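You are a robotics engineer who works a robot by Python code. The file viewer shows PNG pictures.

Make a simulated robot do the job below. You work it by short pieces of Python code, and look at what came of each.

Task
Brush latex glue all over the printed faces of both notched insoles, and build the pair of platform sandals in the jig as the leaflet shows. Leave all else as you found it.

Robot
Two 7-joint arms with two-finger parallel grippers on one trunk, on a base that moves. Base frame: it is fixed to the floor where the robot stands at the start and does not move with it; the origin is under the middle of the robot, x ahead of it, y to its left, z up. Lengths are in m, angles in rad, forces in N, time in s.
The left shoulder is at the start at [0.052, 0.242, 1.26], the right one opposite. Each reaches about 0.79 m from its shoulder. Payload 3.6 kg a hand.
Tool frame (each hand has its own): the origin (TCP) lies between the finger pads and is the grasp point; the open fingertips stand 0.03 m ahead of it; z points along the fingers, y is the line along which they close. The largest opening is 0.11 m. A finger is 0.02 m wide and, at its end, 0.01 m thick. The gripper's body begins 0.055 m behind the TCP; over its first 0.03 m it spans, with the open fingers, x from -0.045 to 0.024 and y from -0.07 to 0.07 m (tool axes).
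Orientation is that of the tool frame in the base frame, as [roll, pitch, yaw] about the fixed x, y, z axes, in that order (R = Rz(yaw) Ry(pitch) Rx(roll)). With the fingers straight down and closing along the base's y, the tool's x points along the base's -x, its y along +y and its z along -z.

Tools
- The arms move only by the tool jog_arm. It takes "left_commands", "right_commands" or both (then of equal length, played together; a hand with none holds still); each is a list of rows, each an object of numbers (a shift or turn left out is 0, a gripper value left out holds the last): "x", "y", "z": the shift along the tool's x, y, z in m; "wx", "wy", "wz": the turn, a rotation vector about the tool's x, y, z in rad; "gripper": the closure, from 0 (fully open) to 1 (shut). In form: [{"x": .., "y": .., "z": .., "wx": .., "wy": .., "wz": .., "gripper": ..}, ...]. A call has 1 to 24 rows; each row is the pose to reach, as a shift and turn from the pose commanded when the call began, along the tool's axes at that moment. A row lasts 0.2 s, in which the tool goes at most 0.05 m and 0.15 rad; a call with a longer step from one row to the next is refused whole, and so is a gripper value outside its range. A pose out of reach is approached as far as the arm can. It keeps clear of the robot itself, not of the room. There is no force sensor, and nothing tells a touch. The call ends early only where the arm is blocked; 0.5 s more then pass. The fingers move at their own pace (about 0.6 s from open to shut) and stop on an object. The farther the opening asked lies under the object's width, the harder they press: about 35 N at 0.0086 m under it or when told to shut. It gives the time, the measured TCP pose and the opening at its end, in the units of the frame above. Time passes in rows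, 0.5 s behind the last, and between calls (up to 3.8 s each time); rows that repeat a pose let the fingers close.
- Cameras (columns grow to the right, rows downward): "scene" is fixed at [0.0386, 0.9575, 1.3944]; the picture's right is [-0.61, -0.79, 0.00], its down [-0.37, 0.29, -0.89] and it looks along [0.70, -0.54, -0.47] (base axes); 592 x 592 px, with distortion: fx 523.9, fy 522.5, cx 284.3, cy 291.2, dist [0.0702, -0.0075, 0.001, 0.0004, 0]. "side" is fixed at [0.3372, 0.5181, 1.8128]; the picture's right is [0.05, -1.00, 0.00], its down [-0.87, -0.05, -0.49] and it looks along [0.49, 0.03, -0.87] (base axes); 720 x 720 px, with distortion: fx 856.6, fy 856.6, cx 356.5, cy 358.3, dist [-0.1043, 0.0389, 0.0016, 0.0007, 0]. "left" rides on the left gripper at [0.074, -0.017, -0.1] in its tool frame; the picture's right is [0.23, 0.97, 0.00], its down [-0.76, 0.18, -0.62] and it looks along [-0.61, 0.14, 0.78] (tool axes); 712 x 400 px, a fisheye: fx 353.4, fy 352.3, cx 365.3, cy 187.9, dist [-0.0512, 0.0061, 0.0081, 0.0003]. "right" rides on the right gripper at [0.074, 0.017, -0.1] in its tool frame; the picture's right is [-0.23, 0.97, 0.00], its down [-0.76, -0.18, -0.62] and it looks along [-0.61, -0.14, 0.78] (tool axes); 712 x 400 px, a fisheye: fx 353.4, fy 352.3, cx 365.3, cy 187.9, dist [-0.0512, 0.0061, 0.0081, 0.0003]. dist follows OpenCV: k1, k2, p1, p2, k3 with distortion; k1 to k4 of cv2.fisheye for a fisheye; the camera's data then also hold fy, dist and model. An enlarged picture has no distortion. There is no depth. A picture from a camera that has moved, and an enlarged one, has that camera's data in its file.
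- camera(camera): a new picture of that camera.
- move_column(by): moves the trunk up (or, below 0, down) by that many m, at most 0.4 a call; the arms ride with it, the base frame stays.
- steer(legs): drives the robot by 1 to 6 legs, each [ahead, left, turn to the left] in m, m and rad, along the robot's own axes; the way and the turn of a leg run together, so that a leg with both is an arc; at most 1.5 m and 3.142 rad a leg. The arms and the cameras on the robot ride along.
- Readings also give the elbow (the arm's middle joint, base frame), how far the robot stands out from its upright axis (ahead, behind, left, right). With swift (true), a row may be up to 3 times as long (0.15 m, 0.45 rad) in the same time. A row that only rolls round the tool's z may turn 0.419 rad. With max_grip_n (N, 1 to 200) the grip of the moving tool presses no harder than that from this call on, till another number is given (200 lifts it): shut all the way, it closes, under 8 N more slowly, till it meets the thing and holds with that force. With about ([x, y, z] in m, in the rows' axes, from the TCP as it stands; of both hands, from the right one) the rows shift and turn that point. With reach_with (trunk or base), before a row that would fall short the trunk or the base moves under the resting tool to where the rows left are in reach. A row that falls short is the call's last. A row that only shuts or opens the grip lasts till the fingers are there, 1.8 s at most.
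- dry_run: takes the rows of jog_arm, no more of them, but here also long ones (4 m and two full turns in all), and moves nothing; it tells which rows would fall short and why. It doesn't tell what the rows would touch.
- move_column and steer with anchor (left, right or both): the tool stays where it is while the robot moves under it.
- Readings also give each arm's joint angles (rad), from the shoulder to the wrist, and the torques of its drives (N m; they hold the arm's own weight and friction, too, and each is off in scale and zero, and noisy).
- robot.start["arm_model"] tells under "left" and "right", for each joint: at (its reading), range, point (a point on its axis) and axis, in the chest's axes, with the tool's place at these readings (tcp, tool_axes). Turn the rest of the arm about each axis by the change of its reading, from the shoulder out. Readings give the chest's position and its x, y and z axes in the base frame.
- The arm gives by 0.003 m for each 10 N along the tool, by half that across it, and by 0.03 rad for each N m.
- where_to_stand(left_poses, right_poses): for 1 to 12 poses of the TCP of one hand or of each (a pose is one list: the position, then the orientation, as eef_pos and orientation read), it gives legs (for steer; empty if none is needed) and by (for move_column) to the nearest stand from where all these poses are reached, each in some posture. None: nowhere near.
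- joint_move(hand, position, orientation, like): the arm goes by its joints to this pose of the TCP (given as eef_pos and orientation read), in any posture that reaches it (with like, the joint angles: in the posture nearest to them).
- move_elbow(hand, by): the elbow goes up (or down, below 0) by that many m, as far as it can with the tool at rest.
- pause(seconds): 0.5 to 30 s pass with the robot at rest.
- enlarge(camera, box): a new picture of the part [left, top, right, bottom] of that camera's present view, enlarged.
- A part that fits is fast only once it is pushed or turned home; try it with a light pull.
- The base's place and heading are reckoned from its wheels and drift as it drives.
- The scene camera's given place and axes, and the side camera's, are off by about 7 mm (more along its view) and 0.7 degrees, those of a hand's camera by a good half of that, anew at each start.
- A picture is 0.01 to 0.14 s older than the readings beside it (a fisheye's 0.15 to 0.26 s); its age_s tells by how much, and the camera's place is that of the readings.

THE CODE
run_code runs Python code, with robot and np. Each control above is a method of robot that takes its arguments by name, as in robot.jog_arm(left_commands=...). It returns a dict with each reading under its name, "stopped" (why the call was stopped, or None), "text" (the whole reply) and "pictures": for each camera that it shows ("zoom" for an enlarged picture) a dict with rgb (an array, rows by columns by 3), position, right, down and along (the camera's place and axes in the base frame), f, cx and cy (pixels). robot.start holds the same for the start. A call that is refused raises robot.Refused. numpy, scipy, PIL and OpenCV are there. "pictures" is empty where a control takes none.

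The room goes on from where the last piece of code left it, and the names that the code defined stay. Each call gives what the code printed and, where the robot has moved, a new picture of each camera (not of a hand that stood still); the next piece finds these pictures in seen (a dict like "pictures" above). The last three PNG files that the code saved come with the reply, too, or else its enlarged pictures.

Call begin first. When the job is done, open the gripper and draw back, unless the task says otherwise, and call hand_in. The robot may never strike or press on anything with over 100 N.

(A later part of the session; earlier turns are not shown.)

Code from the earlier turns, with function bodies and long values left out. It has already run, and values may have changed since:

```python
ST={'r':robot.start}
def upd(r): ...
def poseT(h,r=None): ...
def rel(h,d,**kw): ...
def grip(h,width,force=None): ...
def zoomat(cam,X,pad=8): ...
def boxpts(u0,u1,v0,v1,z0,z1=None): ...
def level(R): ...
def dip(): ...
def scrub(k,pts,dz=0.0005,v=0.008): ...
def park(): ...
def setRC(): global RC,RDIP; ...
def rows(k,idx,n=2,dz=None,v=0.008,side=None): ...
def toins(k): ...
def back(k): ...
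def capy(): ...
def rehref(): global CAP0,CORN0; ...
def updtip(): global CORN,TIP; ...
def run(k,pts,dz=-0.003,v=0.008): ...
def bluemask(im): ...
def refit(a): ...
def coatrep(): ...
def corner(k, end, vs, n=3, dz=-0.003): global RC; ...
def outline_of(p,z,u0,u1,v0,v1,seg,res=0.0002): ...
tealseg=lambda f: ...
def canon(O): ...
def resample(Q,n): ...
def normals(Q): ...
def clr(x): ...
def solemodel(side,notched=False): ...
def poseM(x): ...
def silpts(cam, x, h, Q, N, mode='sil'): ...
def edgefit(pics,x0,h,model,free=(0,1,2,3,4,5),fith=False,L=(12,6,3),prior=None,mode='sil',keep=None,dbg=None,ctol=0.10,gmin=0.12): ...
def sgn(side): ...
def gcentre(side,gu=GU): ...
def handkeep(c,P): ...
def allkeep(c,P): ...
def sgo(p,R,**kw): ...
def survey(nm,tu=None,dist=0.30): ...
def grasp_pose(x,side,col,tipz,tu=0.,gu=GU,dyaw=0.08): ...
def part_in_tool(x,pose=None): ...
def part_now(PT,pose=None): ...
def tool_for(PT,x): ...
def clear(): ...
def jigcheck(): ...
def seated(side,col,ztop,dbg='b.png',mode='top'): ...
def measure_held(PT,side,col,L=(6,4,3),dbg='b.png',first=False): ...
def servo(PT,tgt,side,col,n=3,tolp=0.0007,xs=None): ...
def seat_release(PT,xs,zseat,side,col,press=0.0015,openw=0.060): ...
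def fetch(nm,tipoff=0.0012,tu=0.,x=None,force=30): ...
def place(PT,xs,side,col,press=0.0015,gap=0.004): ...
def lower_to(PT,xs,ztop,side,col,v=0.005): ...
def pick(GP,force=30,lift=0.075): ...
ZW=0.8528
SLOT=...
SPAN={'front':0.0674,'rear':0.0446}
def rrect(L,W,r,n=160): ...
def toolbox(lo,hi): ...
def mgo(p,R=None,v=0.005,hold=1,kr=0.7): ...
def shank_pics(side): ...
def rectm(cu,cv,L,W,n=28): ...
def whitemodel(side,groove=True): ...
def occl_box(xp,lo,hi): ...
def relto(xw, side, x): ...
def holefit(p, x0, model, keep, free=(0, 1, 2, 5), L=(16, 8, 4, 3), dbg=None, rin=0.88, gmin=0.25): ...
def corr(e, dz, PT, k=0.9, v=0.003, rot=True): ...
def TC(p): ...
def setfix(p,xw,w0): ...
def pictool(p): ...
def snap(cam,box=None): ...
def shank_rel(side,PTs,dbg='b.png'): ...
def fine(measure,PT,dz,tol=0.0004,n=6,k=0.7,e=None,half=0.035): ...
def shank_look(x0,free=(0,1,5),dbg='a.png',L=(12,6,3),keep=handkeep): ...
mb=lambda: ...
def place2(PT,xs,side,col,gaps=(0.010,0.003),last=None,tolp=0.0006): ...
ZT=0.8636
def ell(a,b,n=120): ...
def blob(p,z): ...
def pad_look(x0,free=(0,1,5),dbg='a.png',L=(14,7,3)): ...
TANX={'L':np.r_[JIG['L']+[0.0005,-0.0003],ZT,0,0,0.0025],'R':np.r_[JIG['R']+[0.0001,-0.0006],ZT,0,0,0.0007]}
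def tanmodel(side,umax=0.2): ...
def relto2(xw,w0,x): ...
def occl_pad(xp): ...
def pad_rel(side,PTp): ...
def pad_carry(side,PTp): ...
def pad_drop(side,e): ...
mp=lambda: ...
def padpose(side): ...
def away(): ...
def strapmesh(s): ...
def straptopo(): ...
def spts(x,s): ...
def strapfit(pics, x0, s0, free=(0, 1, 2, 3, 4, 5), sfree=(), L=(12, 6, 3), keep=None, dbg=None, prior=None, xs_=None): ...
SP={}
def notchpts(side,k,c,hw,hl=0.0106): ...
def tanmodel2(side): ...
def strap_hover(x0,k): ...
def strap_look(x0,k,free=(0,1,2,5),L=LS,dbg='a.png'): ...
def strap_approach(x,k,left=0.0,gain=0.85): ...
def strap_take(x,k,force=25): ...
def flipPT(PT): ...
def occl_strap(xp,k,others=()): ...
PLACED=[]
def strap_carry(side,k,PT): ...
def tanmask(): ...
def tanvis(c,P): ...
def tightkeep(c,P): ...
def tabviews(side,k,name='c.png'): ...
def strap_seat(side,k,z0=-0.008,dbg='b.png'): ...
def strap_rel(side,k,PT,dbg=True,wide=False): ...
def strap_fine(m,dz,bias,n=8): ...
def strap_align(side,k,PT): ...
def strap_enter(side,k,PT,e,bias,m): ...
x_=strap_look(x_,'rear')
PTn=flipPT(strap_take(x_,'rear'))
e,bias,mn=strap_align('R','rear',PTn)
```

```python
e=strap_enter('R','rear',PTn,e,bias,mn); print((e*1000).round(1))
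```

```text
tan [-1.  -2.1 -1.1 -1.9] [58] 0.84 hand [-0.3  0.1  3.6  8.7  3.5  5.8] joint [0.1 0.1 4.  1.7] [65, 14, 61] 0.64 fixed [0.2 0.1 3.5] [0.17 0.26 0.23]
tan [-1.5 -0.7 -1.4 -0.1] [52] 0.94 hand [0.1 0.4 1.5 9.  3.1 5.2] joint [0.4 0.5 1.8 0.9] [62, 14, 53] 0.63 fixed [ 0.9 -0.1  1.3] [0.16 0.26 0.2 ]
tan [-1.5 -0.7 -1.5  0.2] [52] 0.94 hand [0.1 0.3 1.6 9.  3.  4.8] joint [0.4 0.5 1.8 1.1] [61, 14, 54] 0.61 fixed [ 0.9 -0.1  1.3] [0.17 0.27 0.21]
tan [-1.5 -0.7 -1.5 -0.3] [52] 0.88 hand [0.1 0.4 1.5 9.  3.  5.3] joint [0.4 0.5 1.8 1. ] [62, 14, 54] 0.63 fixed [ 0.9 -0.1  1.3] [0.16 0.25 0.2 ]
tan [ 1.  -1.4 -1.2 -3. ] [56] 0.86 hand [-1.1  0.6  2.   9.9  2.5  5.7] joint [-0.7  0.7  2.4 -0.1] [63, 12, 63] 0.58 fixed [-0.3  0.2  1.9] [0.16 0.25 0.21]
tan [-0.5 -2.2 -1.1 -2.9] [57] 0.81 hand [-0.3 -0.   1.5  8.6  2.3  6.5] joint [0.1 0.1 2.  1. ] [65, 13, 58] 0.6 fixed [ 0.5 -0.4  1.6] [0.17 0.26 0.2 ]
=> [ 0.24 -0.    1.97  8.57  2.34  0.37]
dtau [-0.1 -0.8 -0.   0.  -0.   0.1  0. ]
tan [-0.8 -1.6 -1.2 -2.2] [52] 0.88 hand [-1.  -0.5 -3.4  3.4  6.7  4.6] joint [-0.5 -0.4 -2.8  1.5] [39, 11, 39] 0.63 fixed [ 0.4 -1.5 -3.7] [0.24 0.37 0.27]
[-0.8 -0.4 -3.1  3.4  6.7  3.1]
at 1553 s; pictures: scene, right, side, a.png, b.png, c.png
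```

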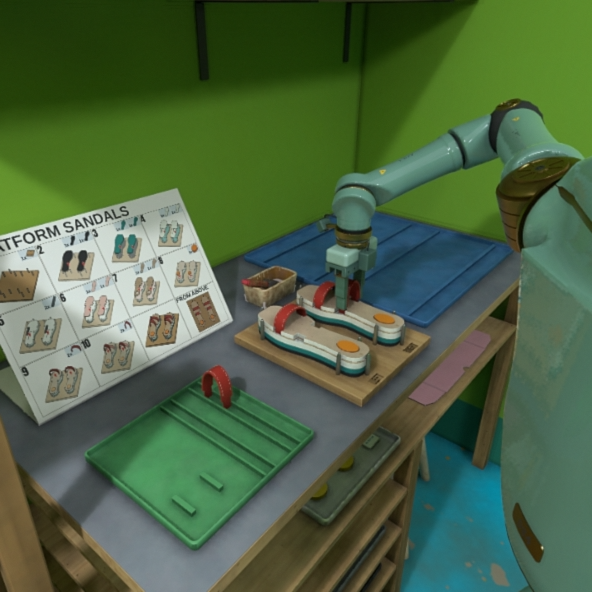

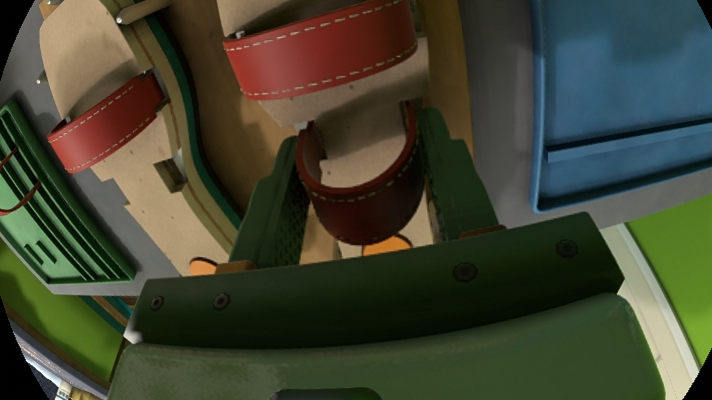

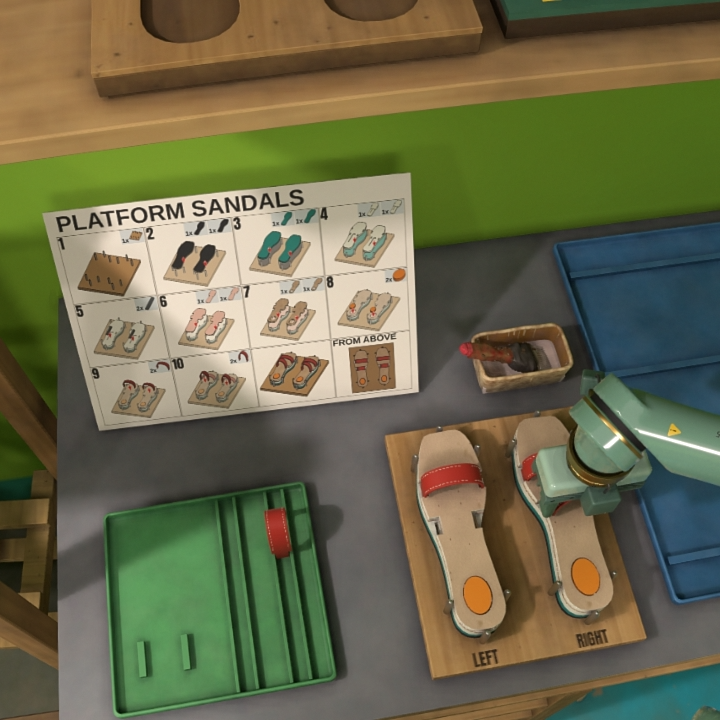

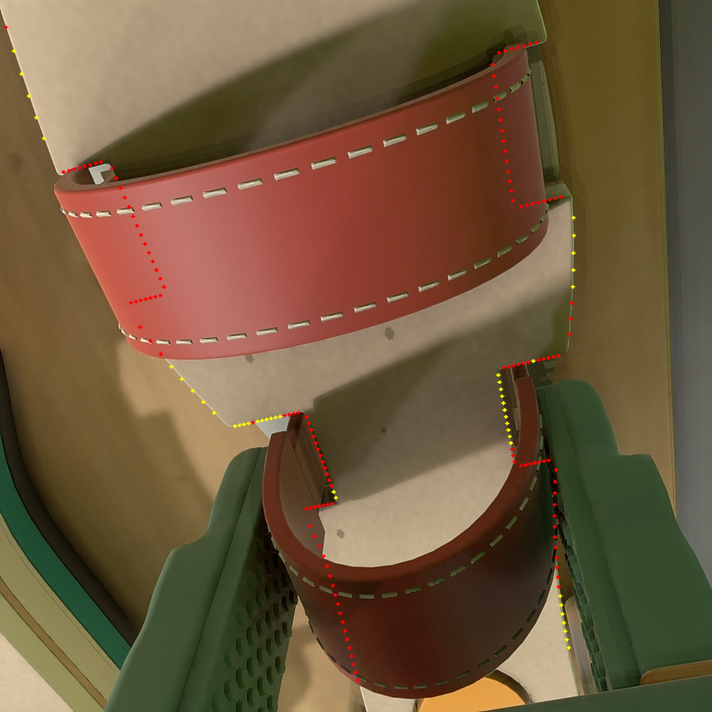

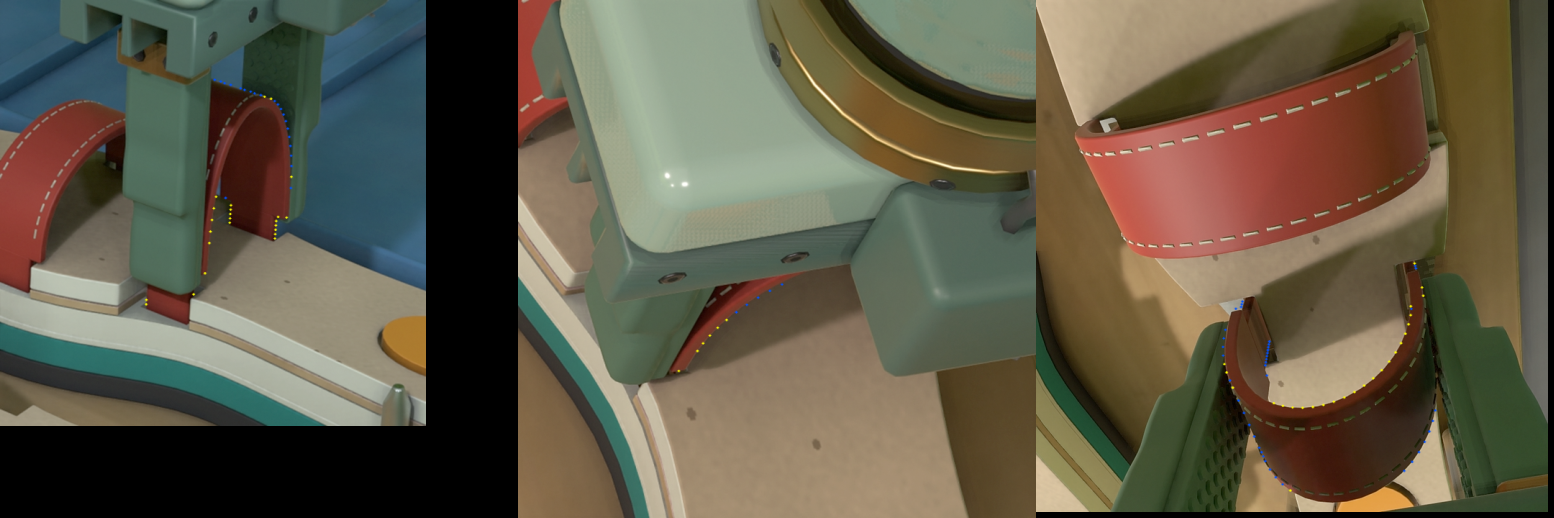

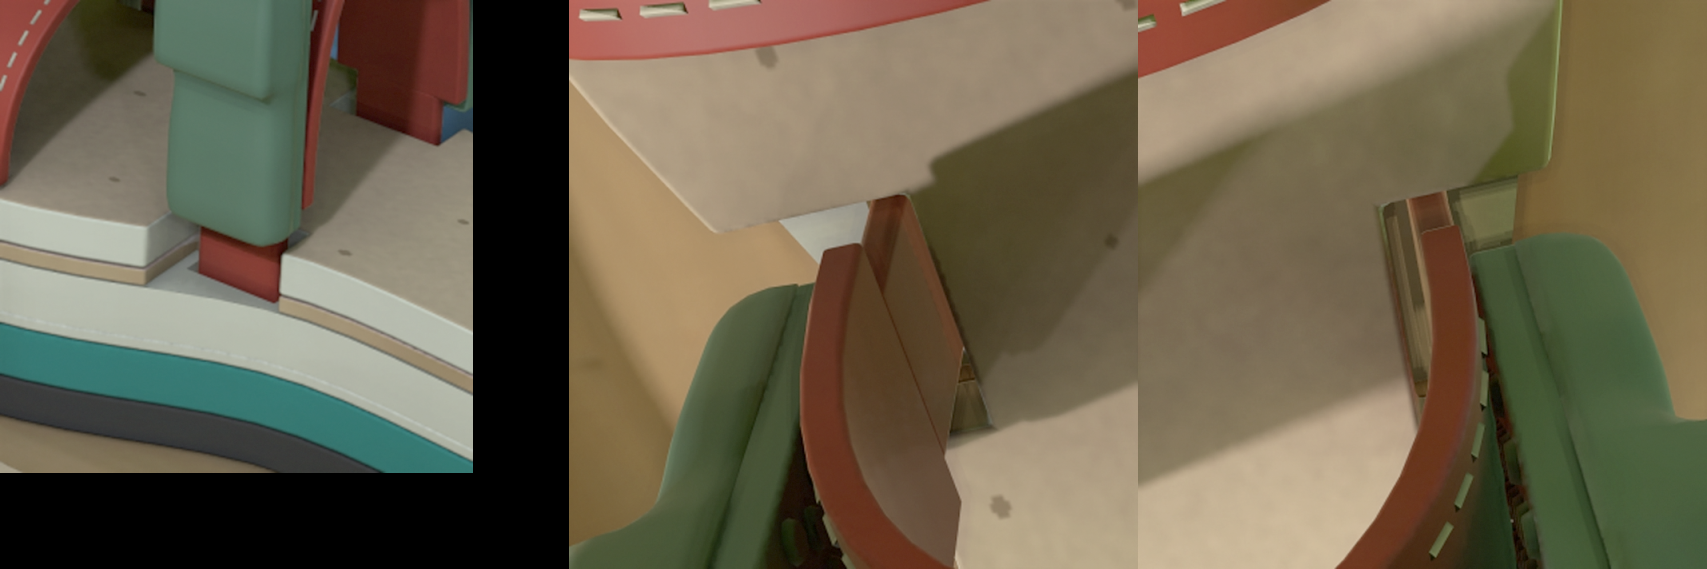

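```python
rel('right',[0,0,-0.003],v=0.0008,hold=1)
grip('right',SPAN['rear']+0.010)
upd(robot.pause(seconds=0.6))
rel('right',[0,0,0.025],v=0.005)
rel('right',[0,0,0.06],v=0.015)
away()
print(strap_seat('R','rear'))
```

```text
seat R rear [-0.4 -0.1 -9.2 -1.6 -0.6 -3.1] [59, 57] 0.79 [0.13 0.13 0.11 2.84 2.05 2.6 ]
[-0.0004 -0.0001 -0.0092 -0.0016 -0.0006 -0.0031]
at 1559 s; pictures: scene, right, side, b.png
```

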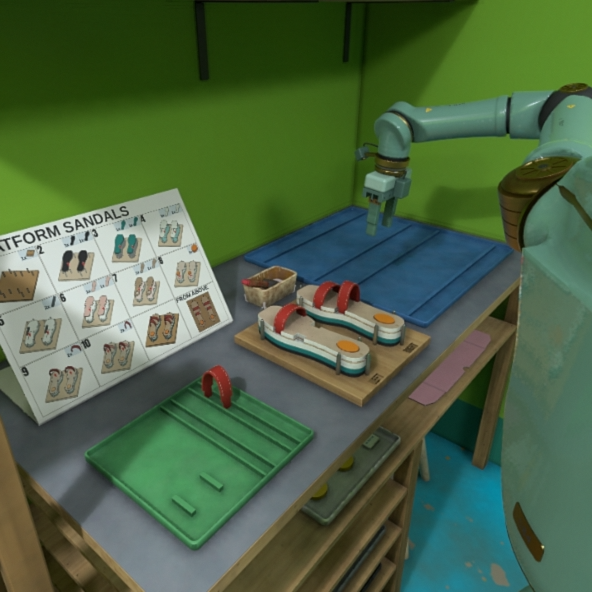

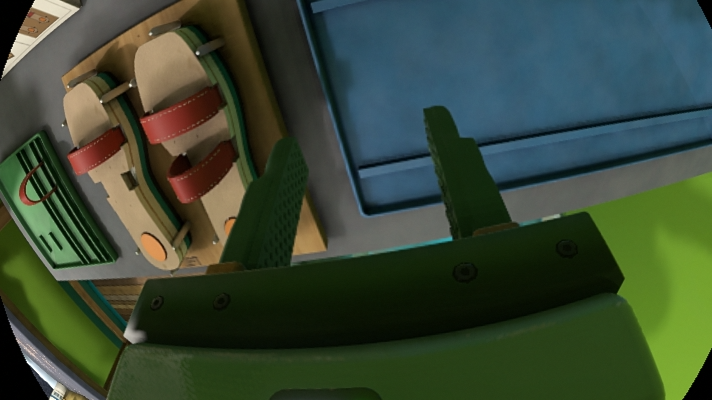

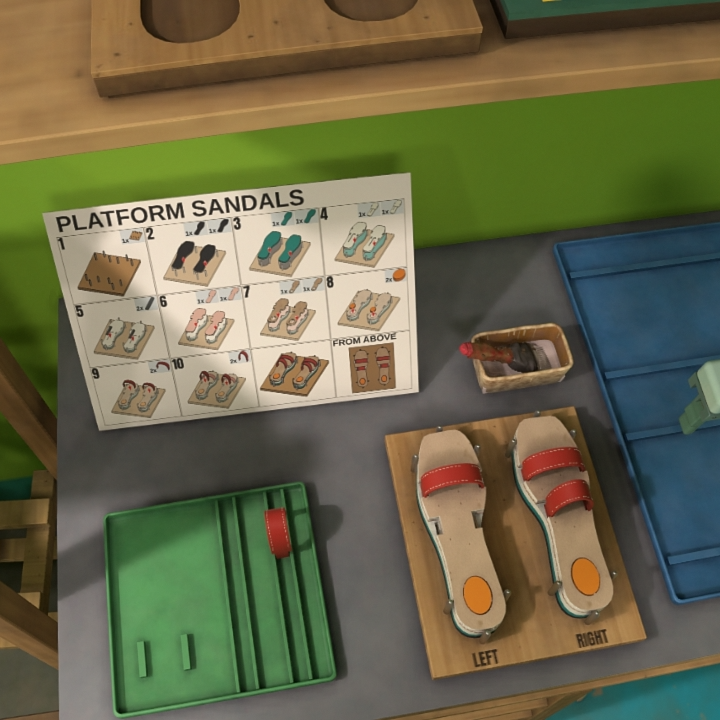

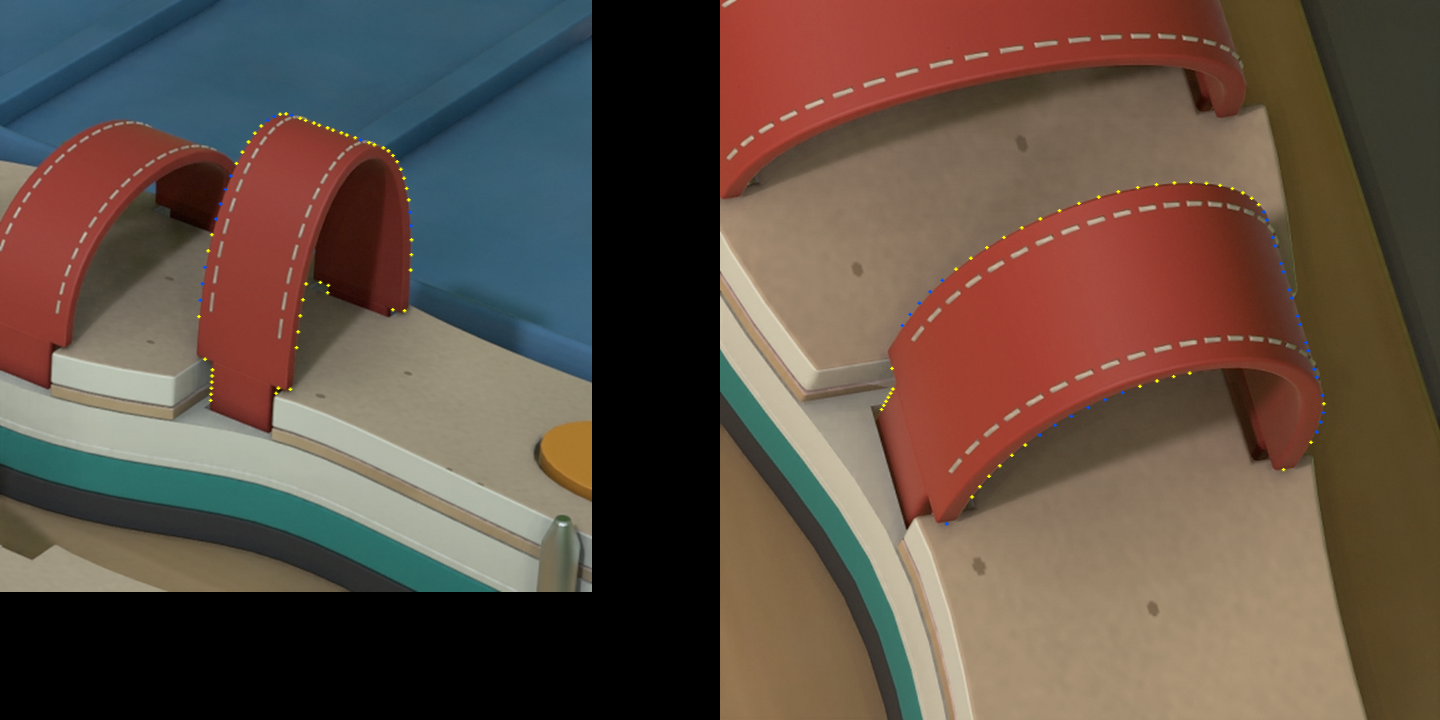

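```python
PLACED.append((np.r_[SLOT['R','rear'],ZW-0.009,0,0,0],'rear'))
print(poseT('right')[0])
x_=strap_hover(np.array([0.765,0.490,0.8052,0,0,-1.5565]),'rear')
x_=strap_approach(x_,'rear',0.008); x_=strap_approach(x_,'rear',0.0005)
```

```text
[0.7605 0.0015 0.9998]
[-0.7 -1.3  0.3  1.1 -5.6 -1.9]
strap [ 0.7656  0.4904  0.8033  0.      0.     -1.558 ] in tool [-0.7  2.1 74.2] [67] 0.61 0.74
strap [ 0.7661  0.4906  0.8046  0.      0.     -1.5547] in tool [-0.5  1.3 56.9] [71] 0.58 0.83
strap [ 0.7657  0.4897  0.8042  0.      0.     -1.5581] in tool [-0.7  0.6 49.1] [65] 0.55 0.87
at 1568 s; pictures: scene, right, side, a.png
```

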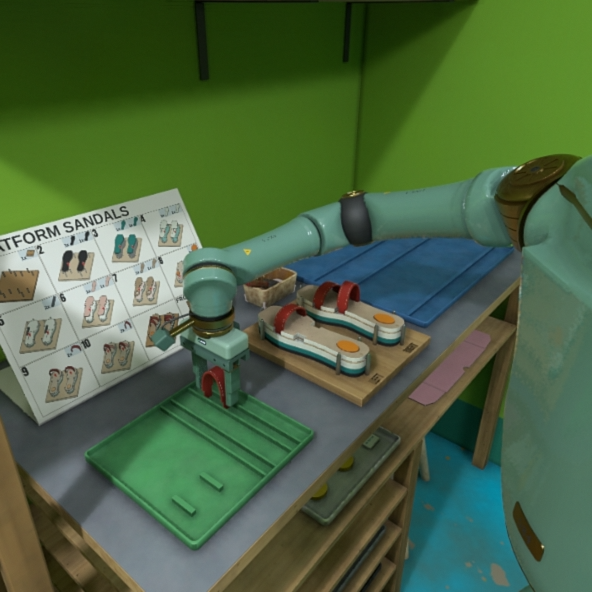

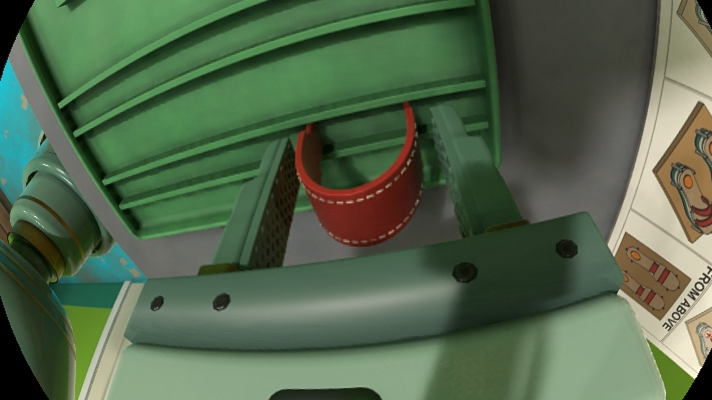

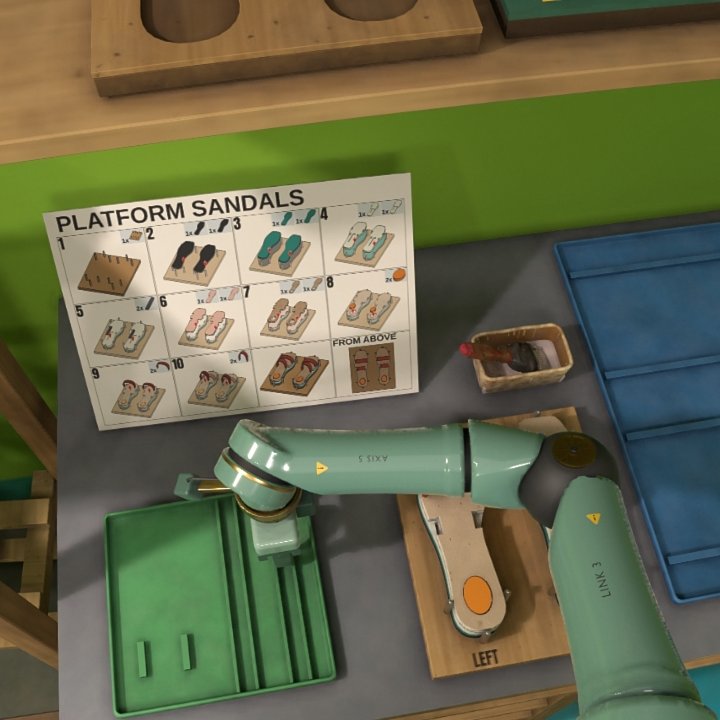

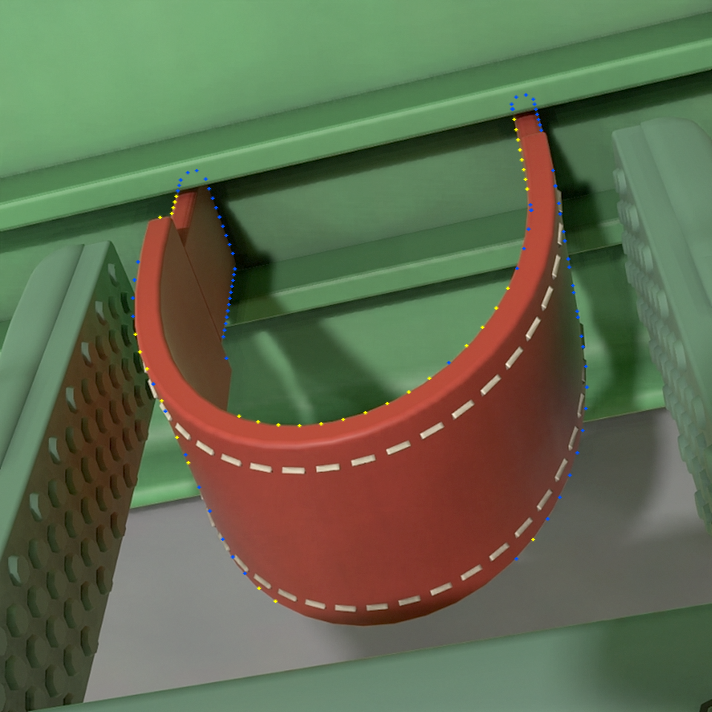

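```python
PTm=flipPT(strap_take(x_,'rear')); print(PTm)
strap_carry('L','rear',PTm); e,bias,mm_=strap_align('L','rear',PTm)
```

```text
w 0.0475
strap [ 0.7654  0.4886  0.8371  0.0001 -0.0012 -1.5614] in tool [-0.7  1.2 48.4] [65] 0.69 0.52
strap [ 0.7655  0.4888  0.8369  0.0004  0.0043 -1.5592] in tool [-0.6  1.2 48.6] [67] 0.76 0.41
w 0.0475
(array([-0.0006,  0.0012,  0.0486]), array([[ 1.    ,  0.0022, -0.0049],
       [ 0.0023, -1.    ,  0.0032],
       [-0.0049, -0.0032, -1.    ]]))
[-1.  -0.4 -0.9  3.8 -5.9 -1. ]
mgo err [-0.5  1.1  1.   3.8 -5.9 -1. ]
tan [ 1.7  0.2 -1.2 -1.4] [87] 0.79 hand [ 1.6  1.  20.2  8.1 -3.7  2.9] joint [ 2.1  1.1 20.6 -4.7] [90, 14, 66] 0.58 fixed [ 2.3  1.1 20.5] [0.13 0.13 0.13]
tan [ 0.2 -0.4  0.8 -6.6] [74] 0.78 hand [-1.3  1.2 11.1  1.3  3.9  7.5] joint [ 0.2  0.7 13.2  0.2] [91, 12, 57] 0.51 fixed [-0.1  1.  13.5] [0.12 0.11 0.11]
bias [ 0.95 -0.12  1.31  0.    0.   -7.44]
at 1584 s; pictures: scene, right, side, a.png, b.png
```

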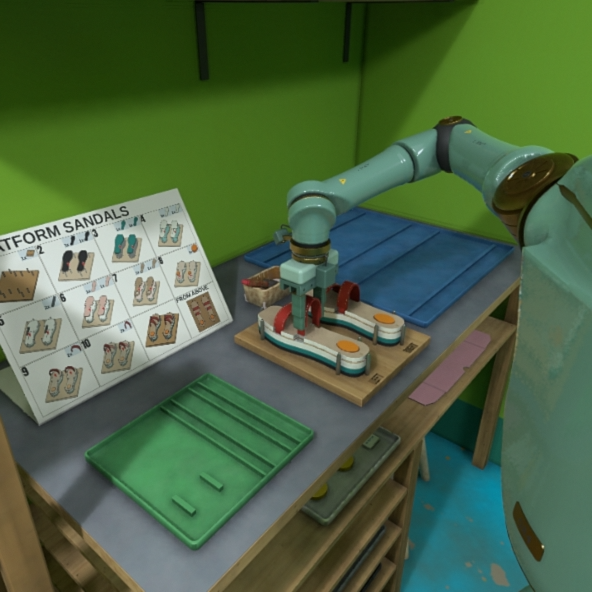

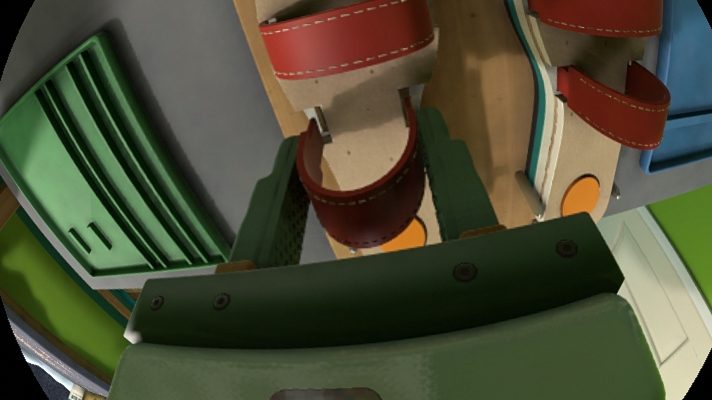

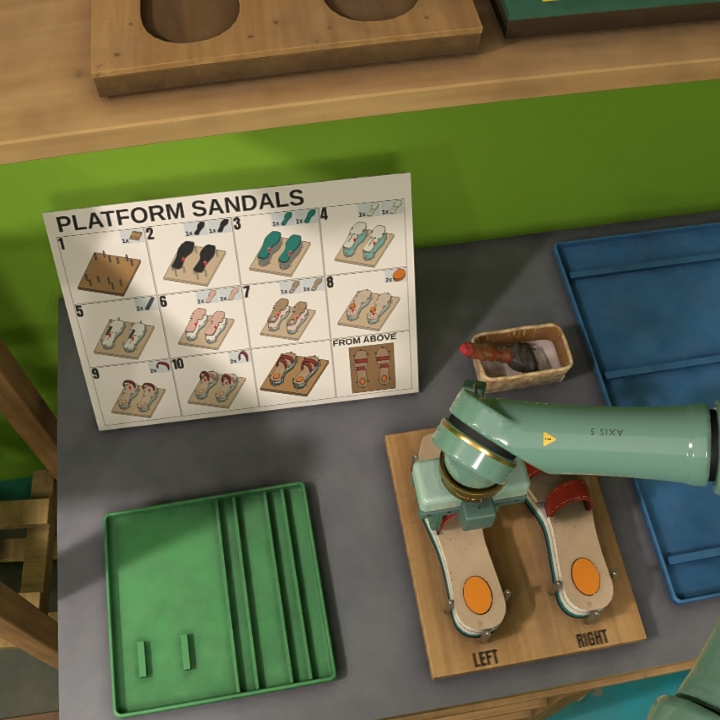

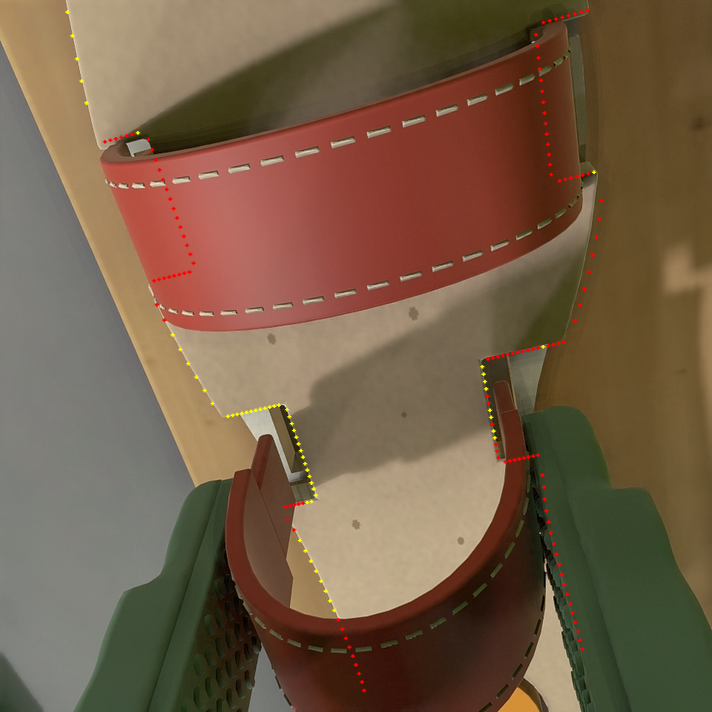

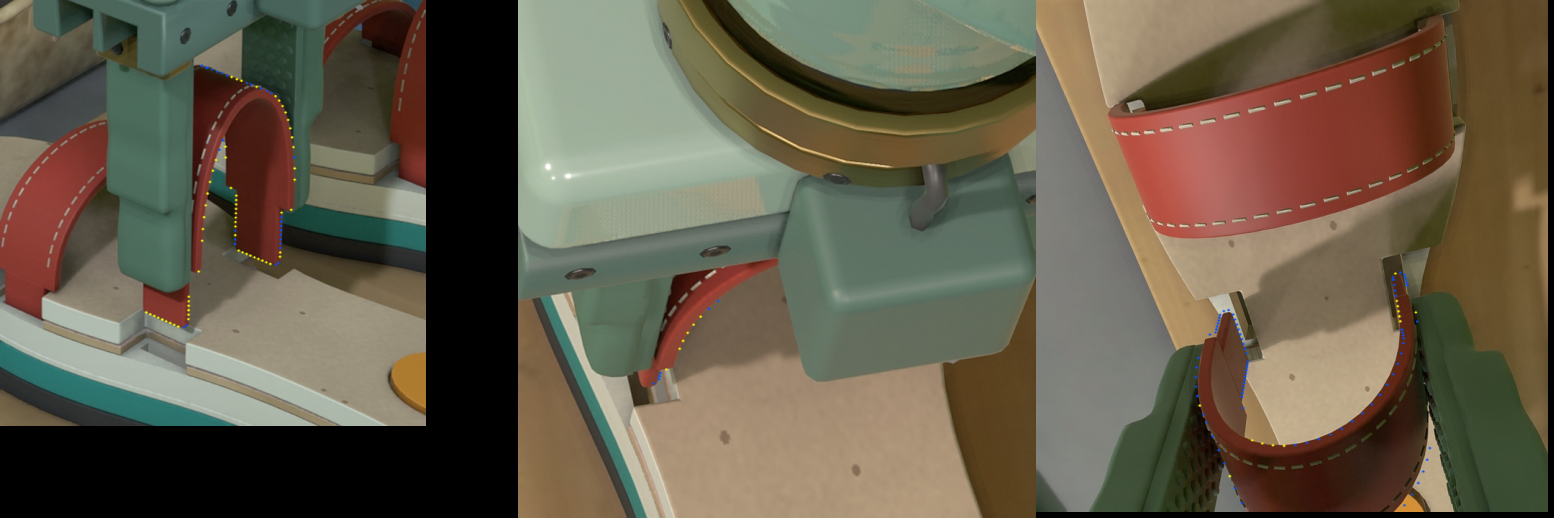

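```python
def strap_rel(side,k,PT,dbg=True,wide=False):
    g=SLOT[side,k]; w0=TANX[side]
    pw=zoomat('right',boxpts(g[0]-0.04,g[0]+0.045,g[1]-0.047,g[1]+0.047,ZT)); x0=part_now(PT,pw['tool']); ST['pw']=pw
    kp=occl_strap(x0,k,PLACED); M=tanmodel2(side); res=[]
    for dz in (0,-0.0015,-0.003):
        w1=np.array(w0,float); w1[2]+=dz; w1[0]-=dz*0.5
        xw,iw=edgefit([pw],w1,0.0,M,free=(0,1,2,5),mode='top',L=(18,10,5,3),ctol=0.07,gmin=0.15,keep=kp)
        res.append((iw['n'][0]*iw['inl'],xw))
    print([(round(a),((b[:6]-w0)*1000).round(1)[[0,1,2]].tolist()) for a,b in res])
    xw=max(res,key=lambda r:r[0])[1]
    xw,iw=edgefit([pw],xw[:6],0.0,M,free=(0,1,2,5),mode='top',L=(5,3),ctol=0.07,gmin=0.15,keep=kp,dbg='a.png')
    xr=relto2(xw[:6],w0,x0); tg=np.r_[g,ZW,0,0,0.001]; e=xr-tg; q=setfix(pw,xw[:6],w0); t,R=TC(q)['tool']; ST['tool']=(t+R@[0,0.0013,0],R)
    V=spts(xr,SP[k])[0]; c=V.mean(0); V=c+(V-c)*1.25; ps=zoomat('scene',V); pd=zoomat('side',V); ST['ps']=ps
    x,_,i2=strapfit([ps,pd,q],xr,SP[k],free=(0,1,2,5),L=(16,8,4,3) if wide else (8,4,3),keep=tightkeep,dbg='b.png' if dbg else None,prior=[.003,.003,.003,.02,.02,.02]); e2=x-tg
    x3,_,i3=strapfit([ps,pd],x,SP[k],free=(0,1,2),L=(5,3),keep=tightkeep); e3=x3-tg
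    print('tan',((xw[:6]-w0)*1000).round(1)[[0,1,2,5]],iw['n'],iw['inl'],'hand',(e*1000).round(1),'joint',(e2*1000).round(1)[[0,1,2,5]],i2['n'],i2['inl'],'fixed',(e3[:3]*1000).round(1),i3['sd']); ST['e']=(e,e2,e3); return e2
bs=[]
for i in range(2):
    e=mm_(); bs.append((ST['e'][1]+ST['e'][2])/2-ST['e'][0])
print((np.array(bs)*1000).round(2))
```

```text
[(57, [0.2, -0.4, 0.8]), (55, [0.2, -0.4, 0.8]), (58, [0.2, -0.4, 0.8])]
tan [ 0.2 -0.4  0.9 -7.1] [71] 0.79 hand [-1.3  1.2 11.   1.3  3.9  8. ] joint [ 0.2  0.7 13.2 -0.7] [92, 13, 60] 0.5 fixed [-0.1  1.  13.5] [0.12 0.11 0.11]
[(58, [0.2, -0.4, 0.8]), (55, [0.2, -0.4, 0.8]), (54, [0.2, -0.4, 0.8])]
tan [ 0.2 -0.4  0.8 -6.7] [70] 0.79 hand [-1.3  1.2 11.1  1.3  3.9  7.6] joint [ 0.2  0.7 13.2 -0.3] [92, 12, 56] 0.51 fixed [-0.1  1.  13.5] [0.12 0.11 0.11]
[[ 1.37 -0.38  2.33  0.    0.   -8.71]
 [ 1.36 -0.37  2.29  0.    0.   -7.92]]
at 1584 s; pictures: a.png, b.png
```

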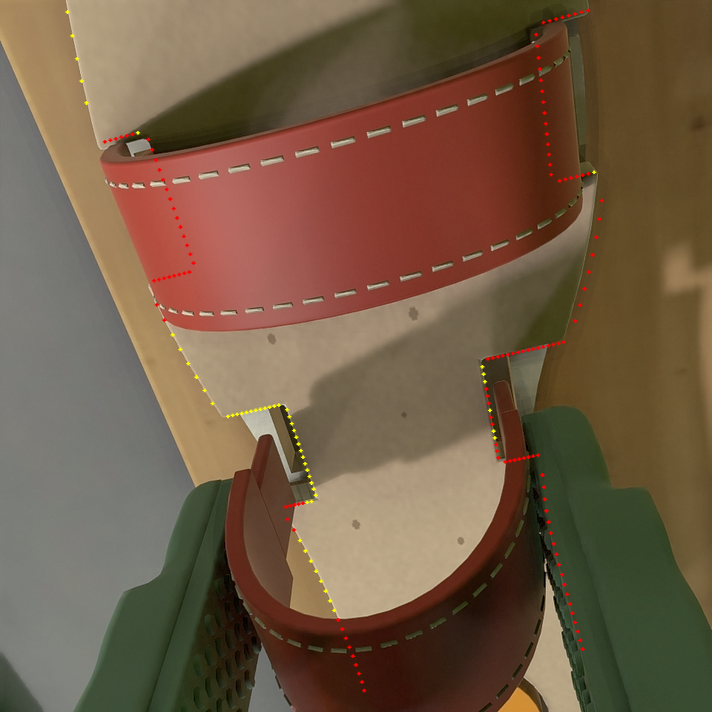

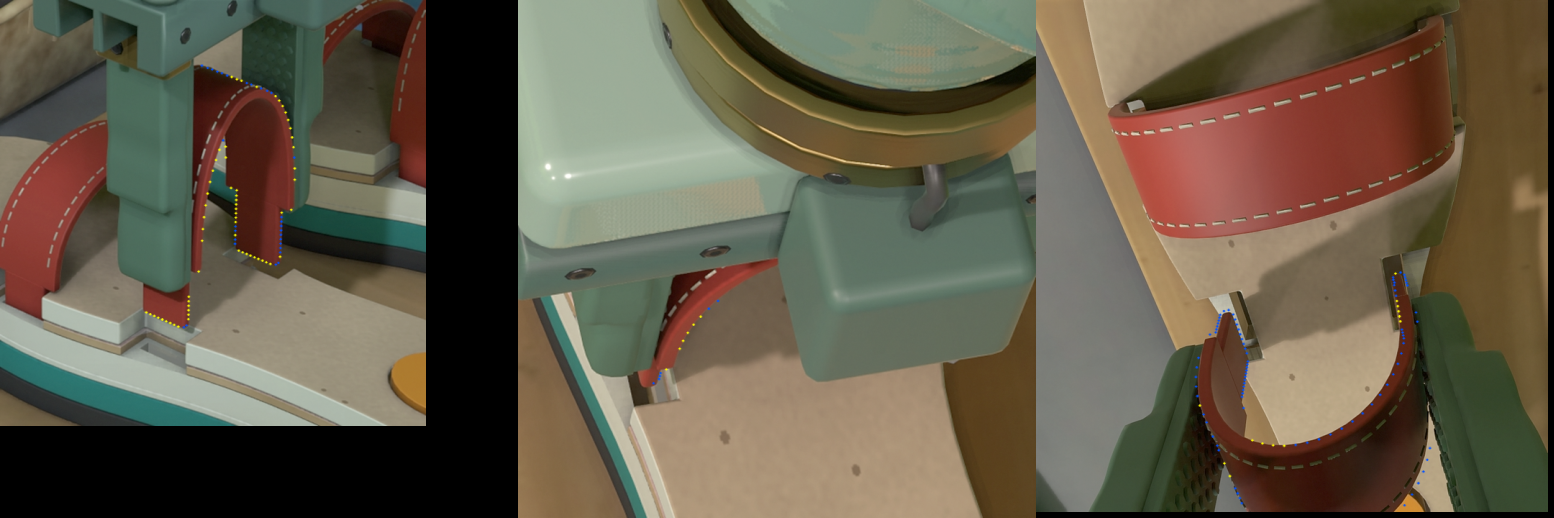

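```python
pw=ST['pw']; w0=TANX['L']; x0=part_now(PTm,pw['tool']); kp=occl_strap(x0,'rear',PLACED); M=tanmodel2('L')
for ct in (0.1,0.14,0.2,0.4):
    w1=np.array(w0,float)+[0.001,-0.0005,-0.0015,0,0,0]
    xw,iw=edgefit([pw],w1,0.0,M,free=(0,1,2,5),mode='top',L=(8,5,3),ctol=ct,gmin=0.12,keep=kp,dbg='a.png' if ct==0.2 else None)
    xr=relto2(xw[:6],w0,x0); print(ct,((xw[:6]-w0)*1000).round(1),iw,((xr-np.r_[SLOT['L','rear'],ZW,0,0,0.001])*1000).round(1))
```

```text
0.1 [-0.5  0.1 -1.1  0.   0.  -3.4] {'n': [85], 'inl': 0.81, 'med': 0.24, 'sd': array([0.12, 0.06, 0.26, 0.  , 0.  , 1.16, 0.  ])} [-0.6  0.7 13.   1.3  3.9  4.3]
0.14 [-0.6  0.2 -1.4  0.   0.  -2.2] {'n': [86], 'inl': 0.87, 'med': 0.35, 'sd': array([0.11, 0.06, 0.22, 0.  , 0.  , 1.18, 0.  ])} [-0.5  0.6 13.3  1.3  3.9  3.1]
0.2 [-0.6  0.2 -1.5  0.   0.  -1.1] {'n': [88], 'inl': 0.91, 'med': 0.28, 'sd': array([0.1 , 0.06, 0.2 , 0.  , 0.  , 1.24, 0.  ])} [-0.5  0.6 13.4  1.3  3.9  2. ]
0.4 [-0.6  0.2 -1.5  0.   0.  -1.2] {'n': [88], 'inl': 0.89, 'med': 0.31, 'sd': array([0.1 , 0.06, 0.21, 0.  , 0.  , 1.25, 0.  ])} [-0.5  0.6 13.4  1.3  3.9  2.1]
at 1584 s; pictures: a.png
```

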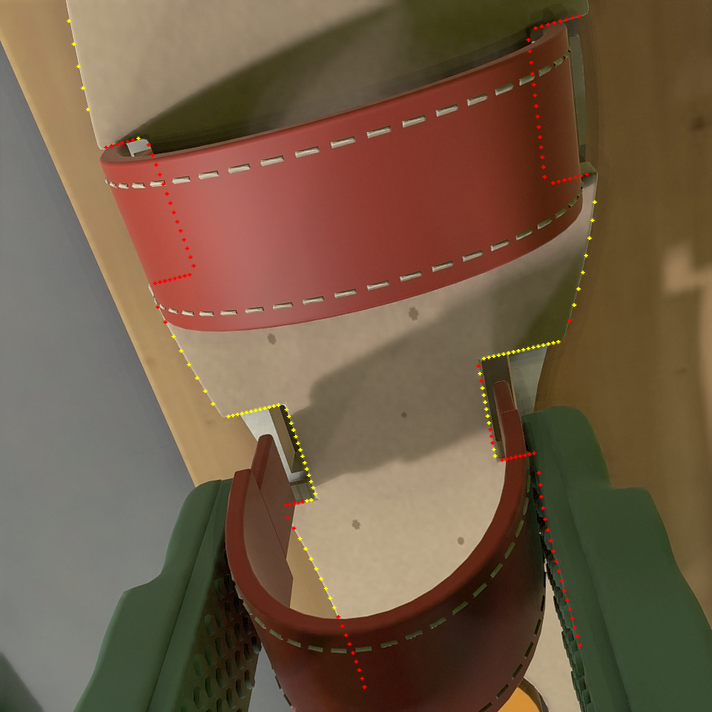

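```python
def strap_rel(side,k,PT,dbg=True,wide=False):
    g=SLOT[side,k]; w0=TANX[side]
    pw=zoomat('right',boxpts(g[0]-0.04,g[0]+0.045,g[1]-0.047,g[1]+0.047,ZT)); x0=part_now(PT,pw['tool']); ST['pw']=pw
    kp=occl_strap(x0,k,PLACED); M=tanmodel2(side); res=[]
    xw,iw=edgefit([pw],w0,0.0,M,free=(0,1,2,5),mode='top',L=(18,10,5,3),ctol=0.07,gmin=0.15,keep=kp); xa=xw[:6].copy()
    for dz in (0,-0.001,-0.002,-0.003,0.001):
        w1=xa+np.array([0.37,-0.25,1,0,0,0])*dz
        xw,iw=edgefit([pw],w1,0.0,M,free=(0,1,2,5),mode='top',L=(6,4,3),ctol=0.2,gmin=0.12,keep=kp)
        res.append((iw['n'][0]*iw['inl'],xw))
    xw=max(res,key=lambda r:r[0])[1]
    xw,iw=edgefit([pw],xw[:6],0.0,M,free=(0,1,2,5),mode='top',L=(3,),ctol=0.2,gmin=0.12,keep=kp,dbg='a.png')
    xr=relto2(xw[:6],w0,x0); tg=np.r_[g,ZW,0,0,0.001]; e=xr-tg; q=setfix(pw,xw[:6],w0); t,R=TC(q)['tool']; ST['tool']=(t+R@[0,0.0013,0],R)
    V=spts(xr,SP[k])[0]; c=V.mean(0); V=c+(V-c)*1.25; ps=zoomat('scene',V); pd=zoomat('side',V); ST['ps']=ps
    x,_,i2=strapfit([ps,pd,q],xr,SP[k],free=(0,1,2,5),L=(16,8,4,3) if wide else (8,4,3),keep=tightkeep,dbg='b.png' if dbg else None,prior=[.003,.003,.003,.02,.02,.02]); e2=x-tg
    x3,_,i3=strapfit([ps,pd],x,SP[k],free=(0,1,2),L=(5,3),keep=tightkeep); e3=x3-tg
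    print('tan',((xw[:6]-w0)*1000).round(1)[[0,1,2,5]],iw['n'],iw['inl'],'hand',(e*1000).round(1),'joint',(e2*1000).round(1)[[0,1,2,5]],i2['n'],i2['inl'],'fixed',(e3[:3]*1000).round(1),i3['sd']); ST['e']=(e,e2,e3); return e2
e=mm_(); bias=(ST['e'][1]+ST['e'][2])/2-ST['e'][0]; print((bias*1000).round(2))
if abs(bias[:3]).max()<0.0008:
    e=strap_enter('L','rear',PTm,e,bias,mm_); print((e*1000).round(1))
```

```text
tan [-0.6  0.2 -1.5 -1.2] [88] 0.88 hand [-0.5  0.6 13.4  1.3  3.9  2.1] joint [-0.   0.8 13.5 -4.5] [90, 14, 67] 0.56 fixed [ 0.   0.8 13.5] [0.13 0.15 0.13]
[ 0.49  0.18  0.15  0.    0.   -6.56]
tan [-0.1  0.3 -1.1  2. ] [59] 0.86 hand [ 1.  -0.9  3.6  2.7  3.1 -0.4] joint [ 1.3 -0.8  3.8 -3.7] [77, 14, 63] 0.6 fixed [ 1.5 -1.   3.4] [0.11 0.13 0.13]
tan [-1.  -0.6 -1.4 -1.1] [60] 0.87 hand [-0.5 -0.3  2.6  1.2  2.5  0.8] joint [-0.1 -0.2  3.  -3.9] [67, 13, 68] 0.58 fixed [ 0.1 -0.4  2.5] [0.1  0.1  0.13]
tan [-0.9  0.6 -1.6 -0.4] [55] 0.87 hand [-1.3  0.1  1.8  0.1  2.1  1.1] joint [-0.8  0.2  2.2 -2.3] [61, 10, 71] 0.57 fixed [-0.6  0.1  1.8] [0.16 0.16 0.15]
tan [-0.2 -0.1 -1.4  1.5] [58] 0.86 hand [-0.3 -0.5  1.6  2.   4.  -0.3] joint [-0.  -0.5  1.9 -2.4] [64, 11, 62] 0.59 fixed [ 0.3 -0.6  1.4] [0.09 0.1  0.12]
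tan [-0.2 -0.1 -1.3  1.3] [56] 0.84 hand [-0.4 -0.5  1.5  2.   4.  -0.1] joint [ 0.  -0.4  1.8 -2.5] [65, 11, 63] 0.58 fixed [ 0.3 -0.6  1.4] [0.09 0.09 0.11]
tan [-0.7 -0.2 -0.9 -0.1] [59] 0.88 hand [-0.8  0.6  1.1  2.6  3.3  0.1] joint [-0.3  0.5  1.6 -1.6] [62, 11, 66] 0.56 fixed [-0.3  0.7  1.1] [0.15 0.17 0.15]
tan [-0.7 -0.2 -0.8 -0.4] [56] 0.86 hand [-0.8  0.4  1.1  2.5  3.3  0.2] joint [-0.4  0.6  1.5 -2.8] [62, 11, 66] 0.53 fixed [-0.2  0.5  1.1] [0.15 0.17 0.16]
tan [-0.9 -0.3 -1.8  0.2] [56] 0.88 hand [ 0.1 -0.2  1.6  0.6  2.6  0.9] joint [ 0.5 -0.1  2.  -2.3] [63, 13, 63] 0.6 fixed [ 0.8 -0.2  1.7] [0.12 0.12 0.12]
tan [-1.4  0.3 -0.4  0.6] [56] 0.89 hand [-1.2  0.2  1.2  1.6  3.8  0.8] joint [-0.6  0.2  1.7 -1.3] [64, 10, 65] 0.65 fixed [-0.3 -0.   1.3] [0.15 0.16 0.15]
=> [-0.66  0.29  1.48  1.64  3.76 -3.53]
dtau [-0.3  0.1 -0.2  0.1 -0.1 -0.1  0. ]
tan [-1.  -0.4 -1.4  2.1] [53] 0.85 hand [-0.7  0.1 -3.6  1.5  4.5  0.1] joint [-0.4  0.2 -3.3 -1.2] [43, 8, 45] 0.62 fixed [ 0.  -0.2 -4. ] [0.21 0.25 0.21]
[-0.6  0.1 -3.5  1.5  4.5 -0.6]
at 1597 s; pictures: scene, right, side, a.png, b.png, c.png
```

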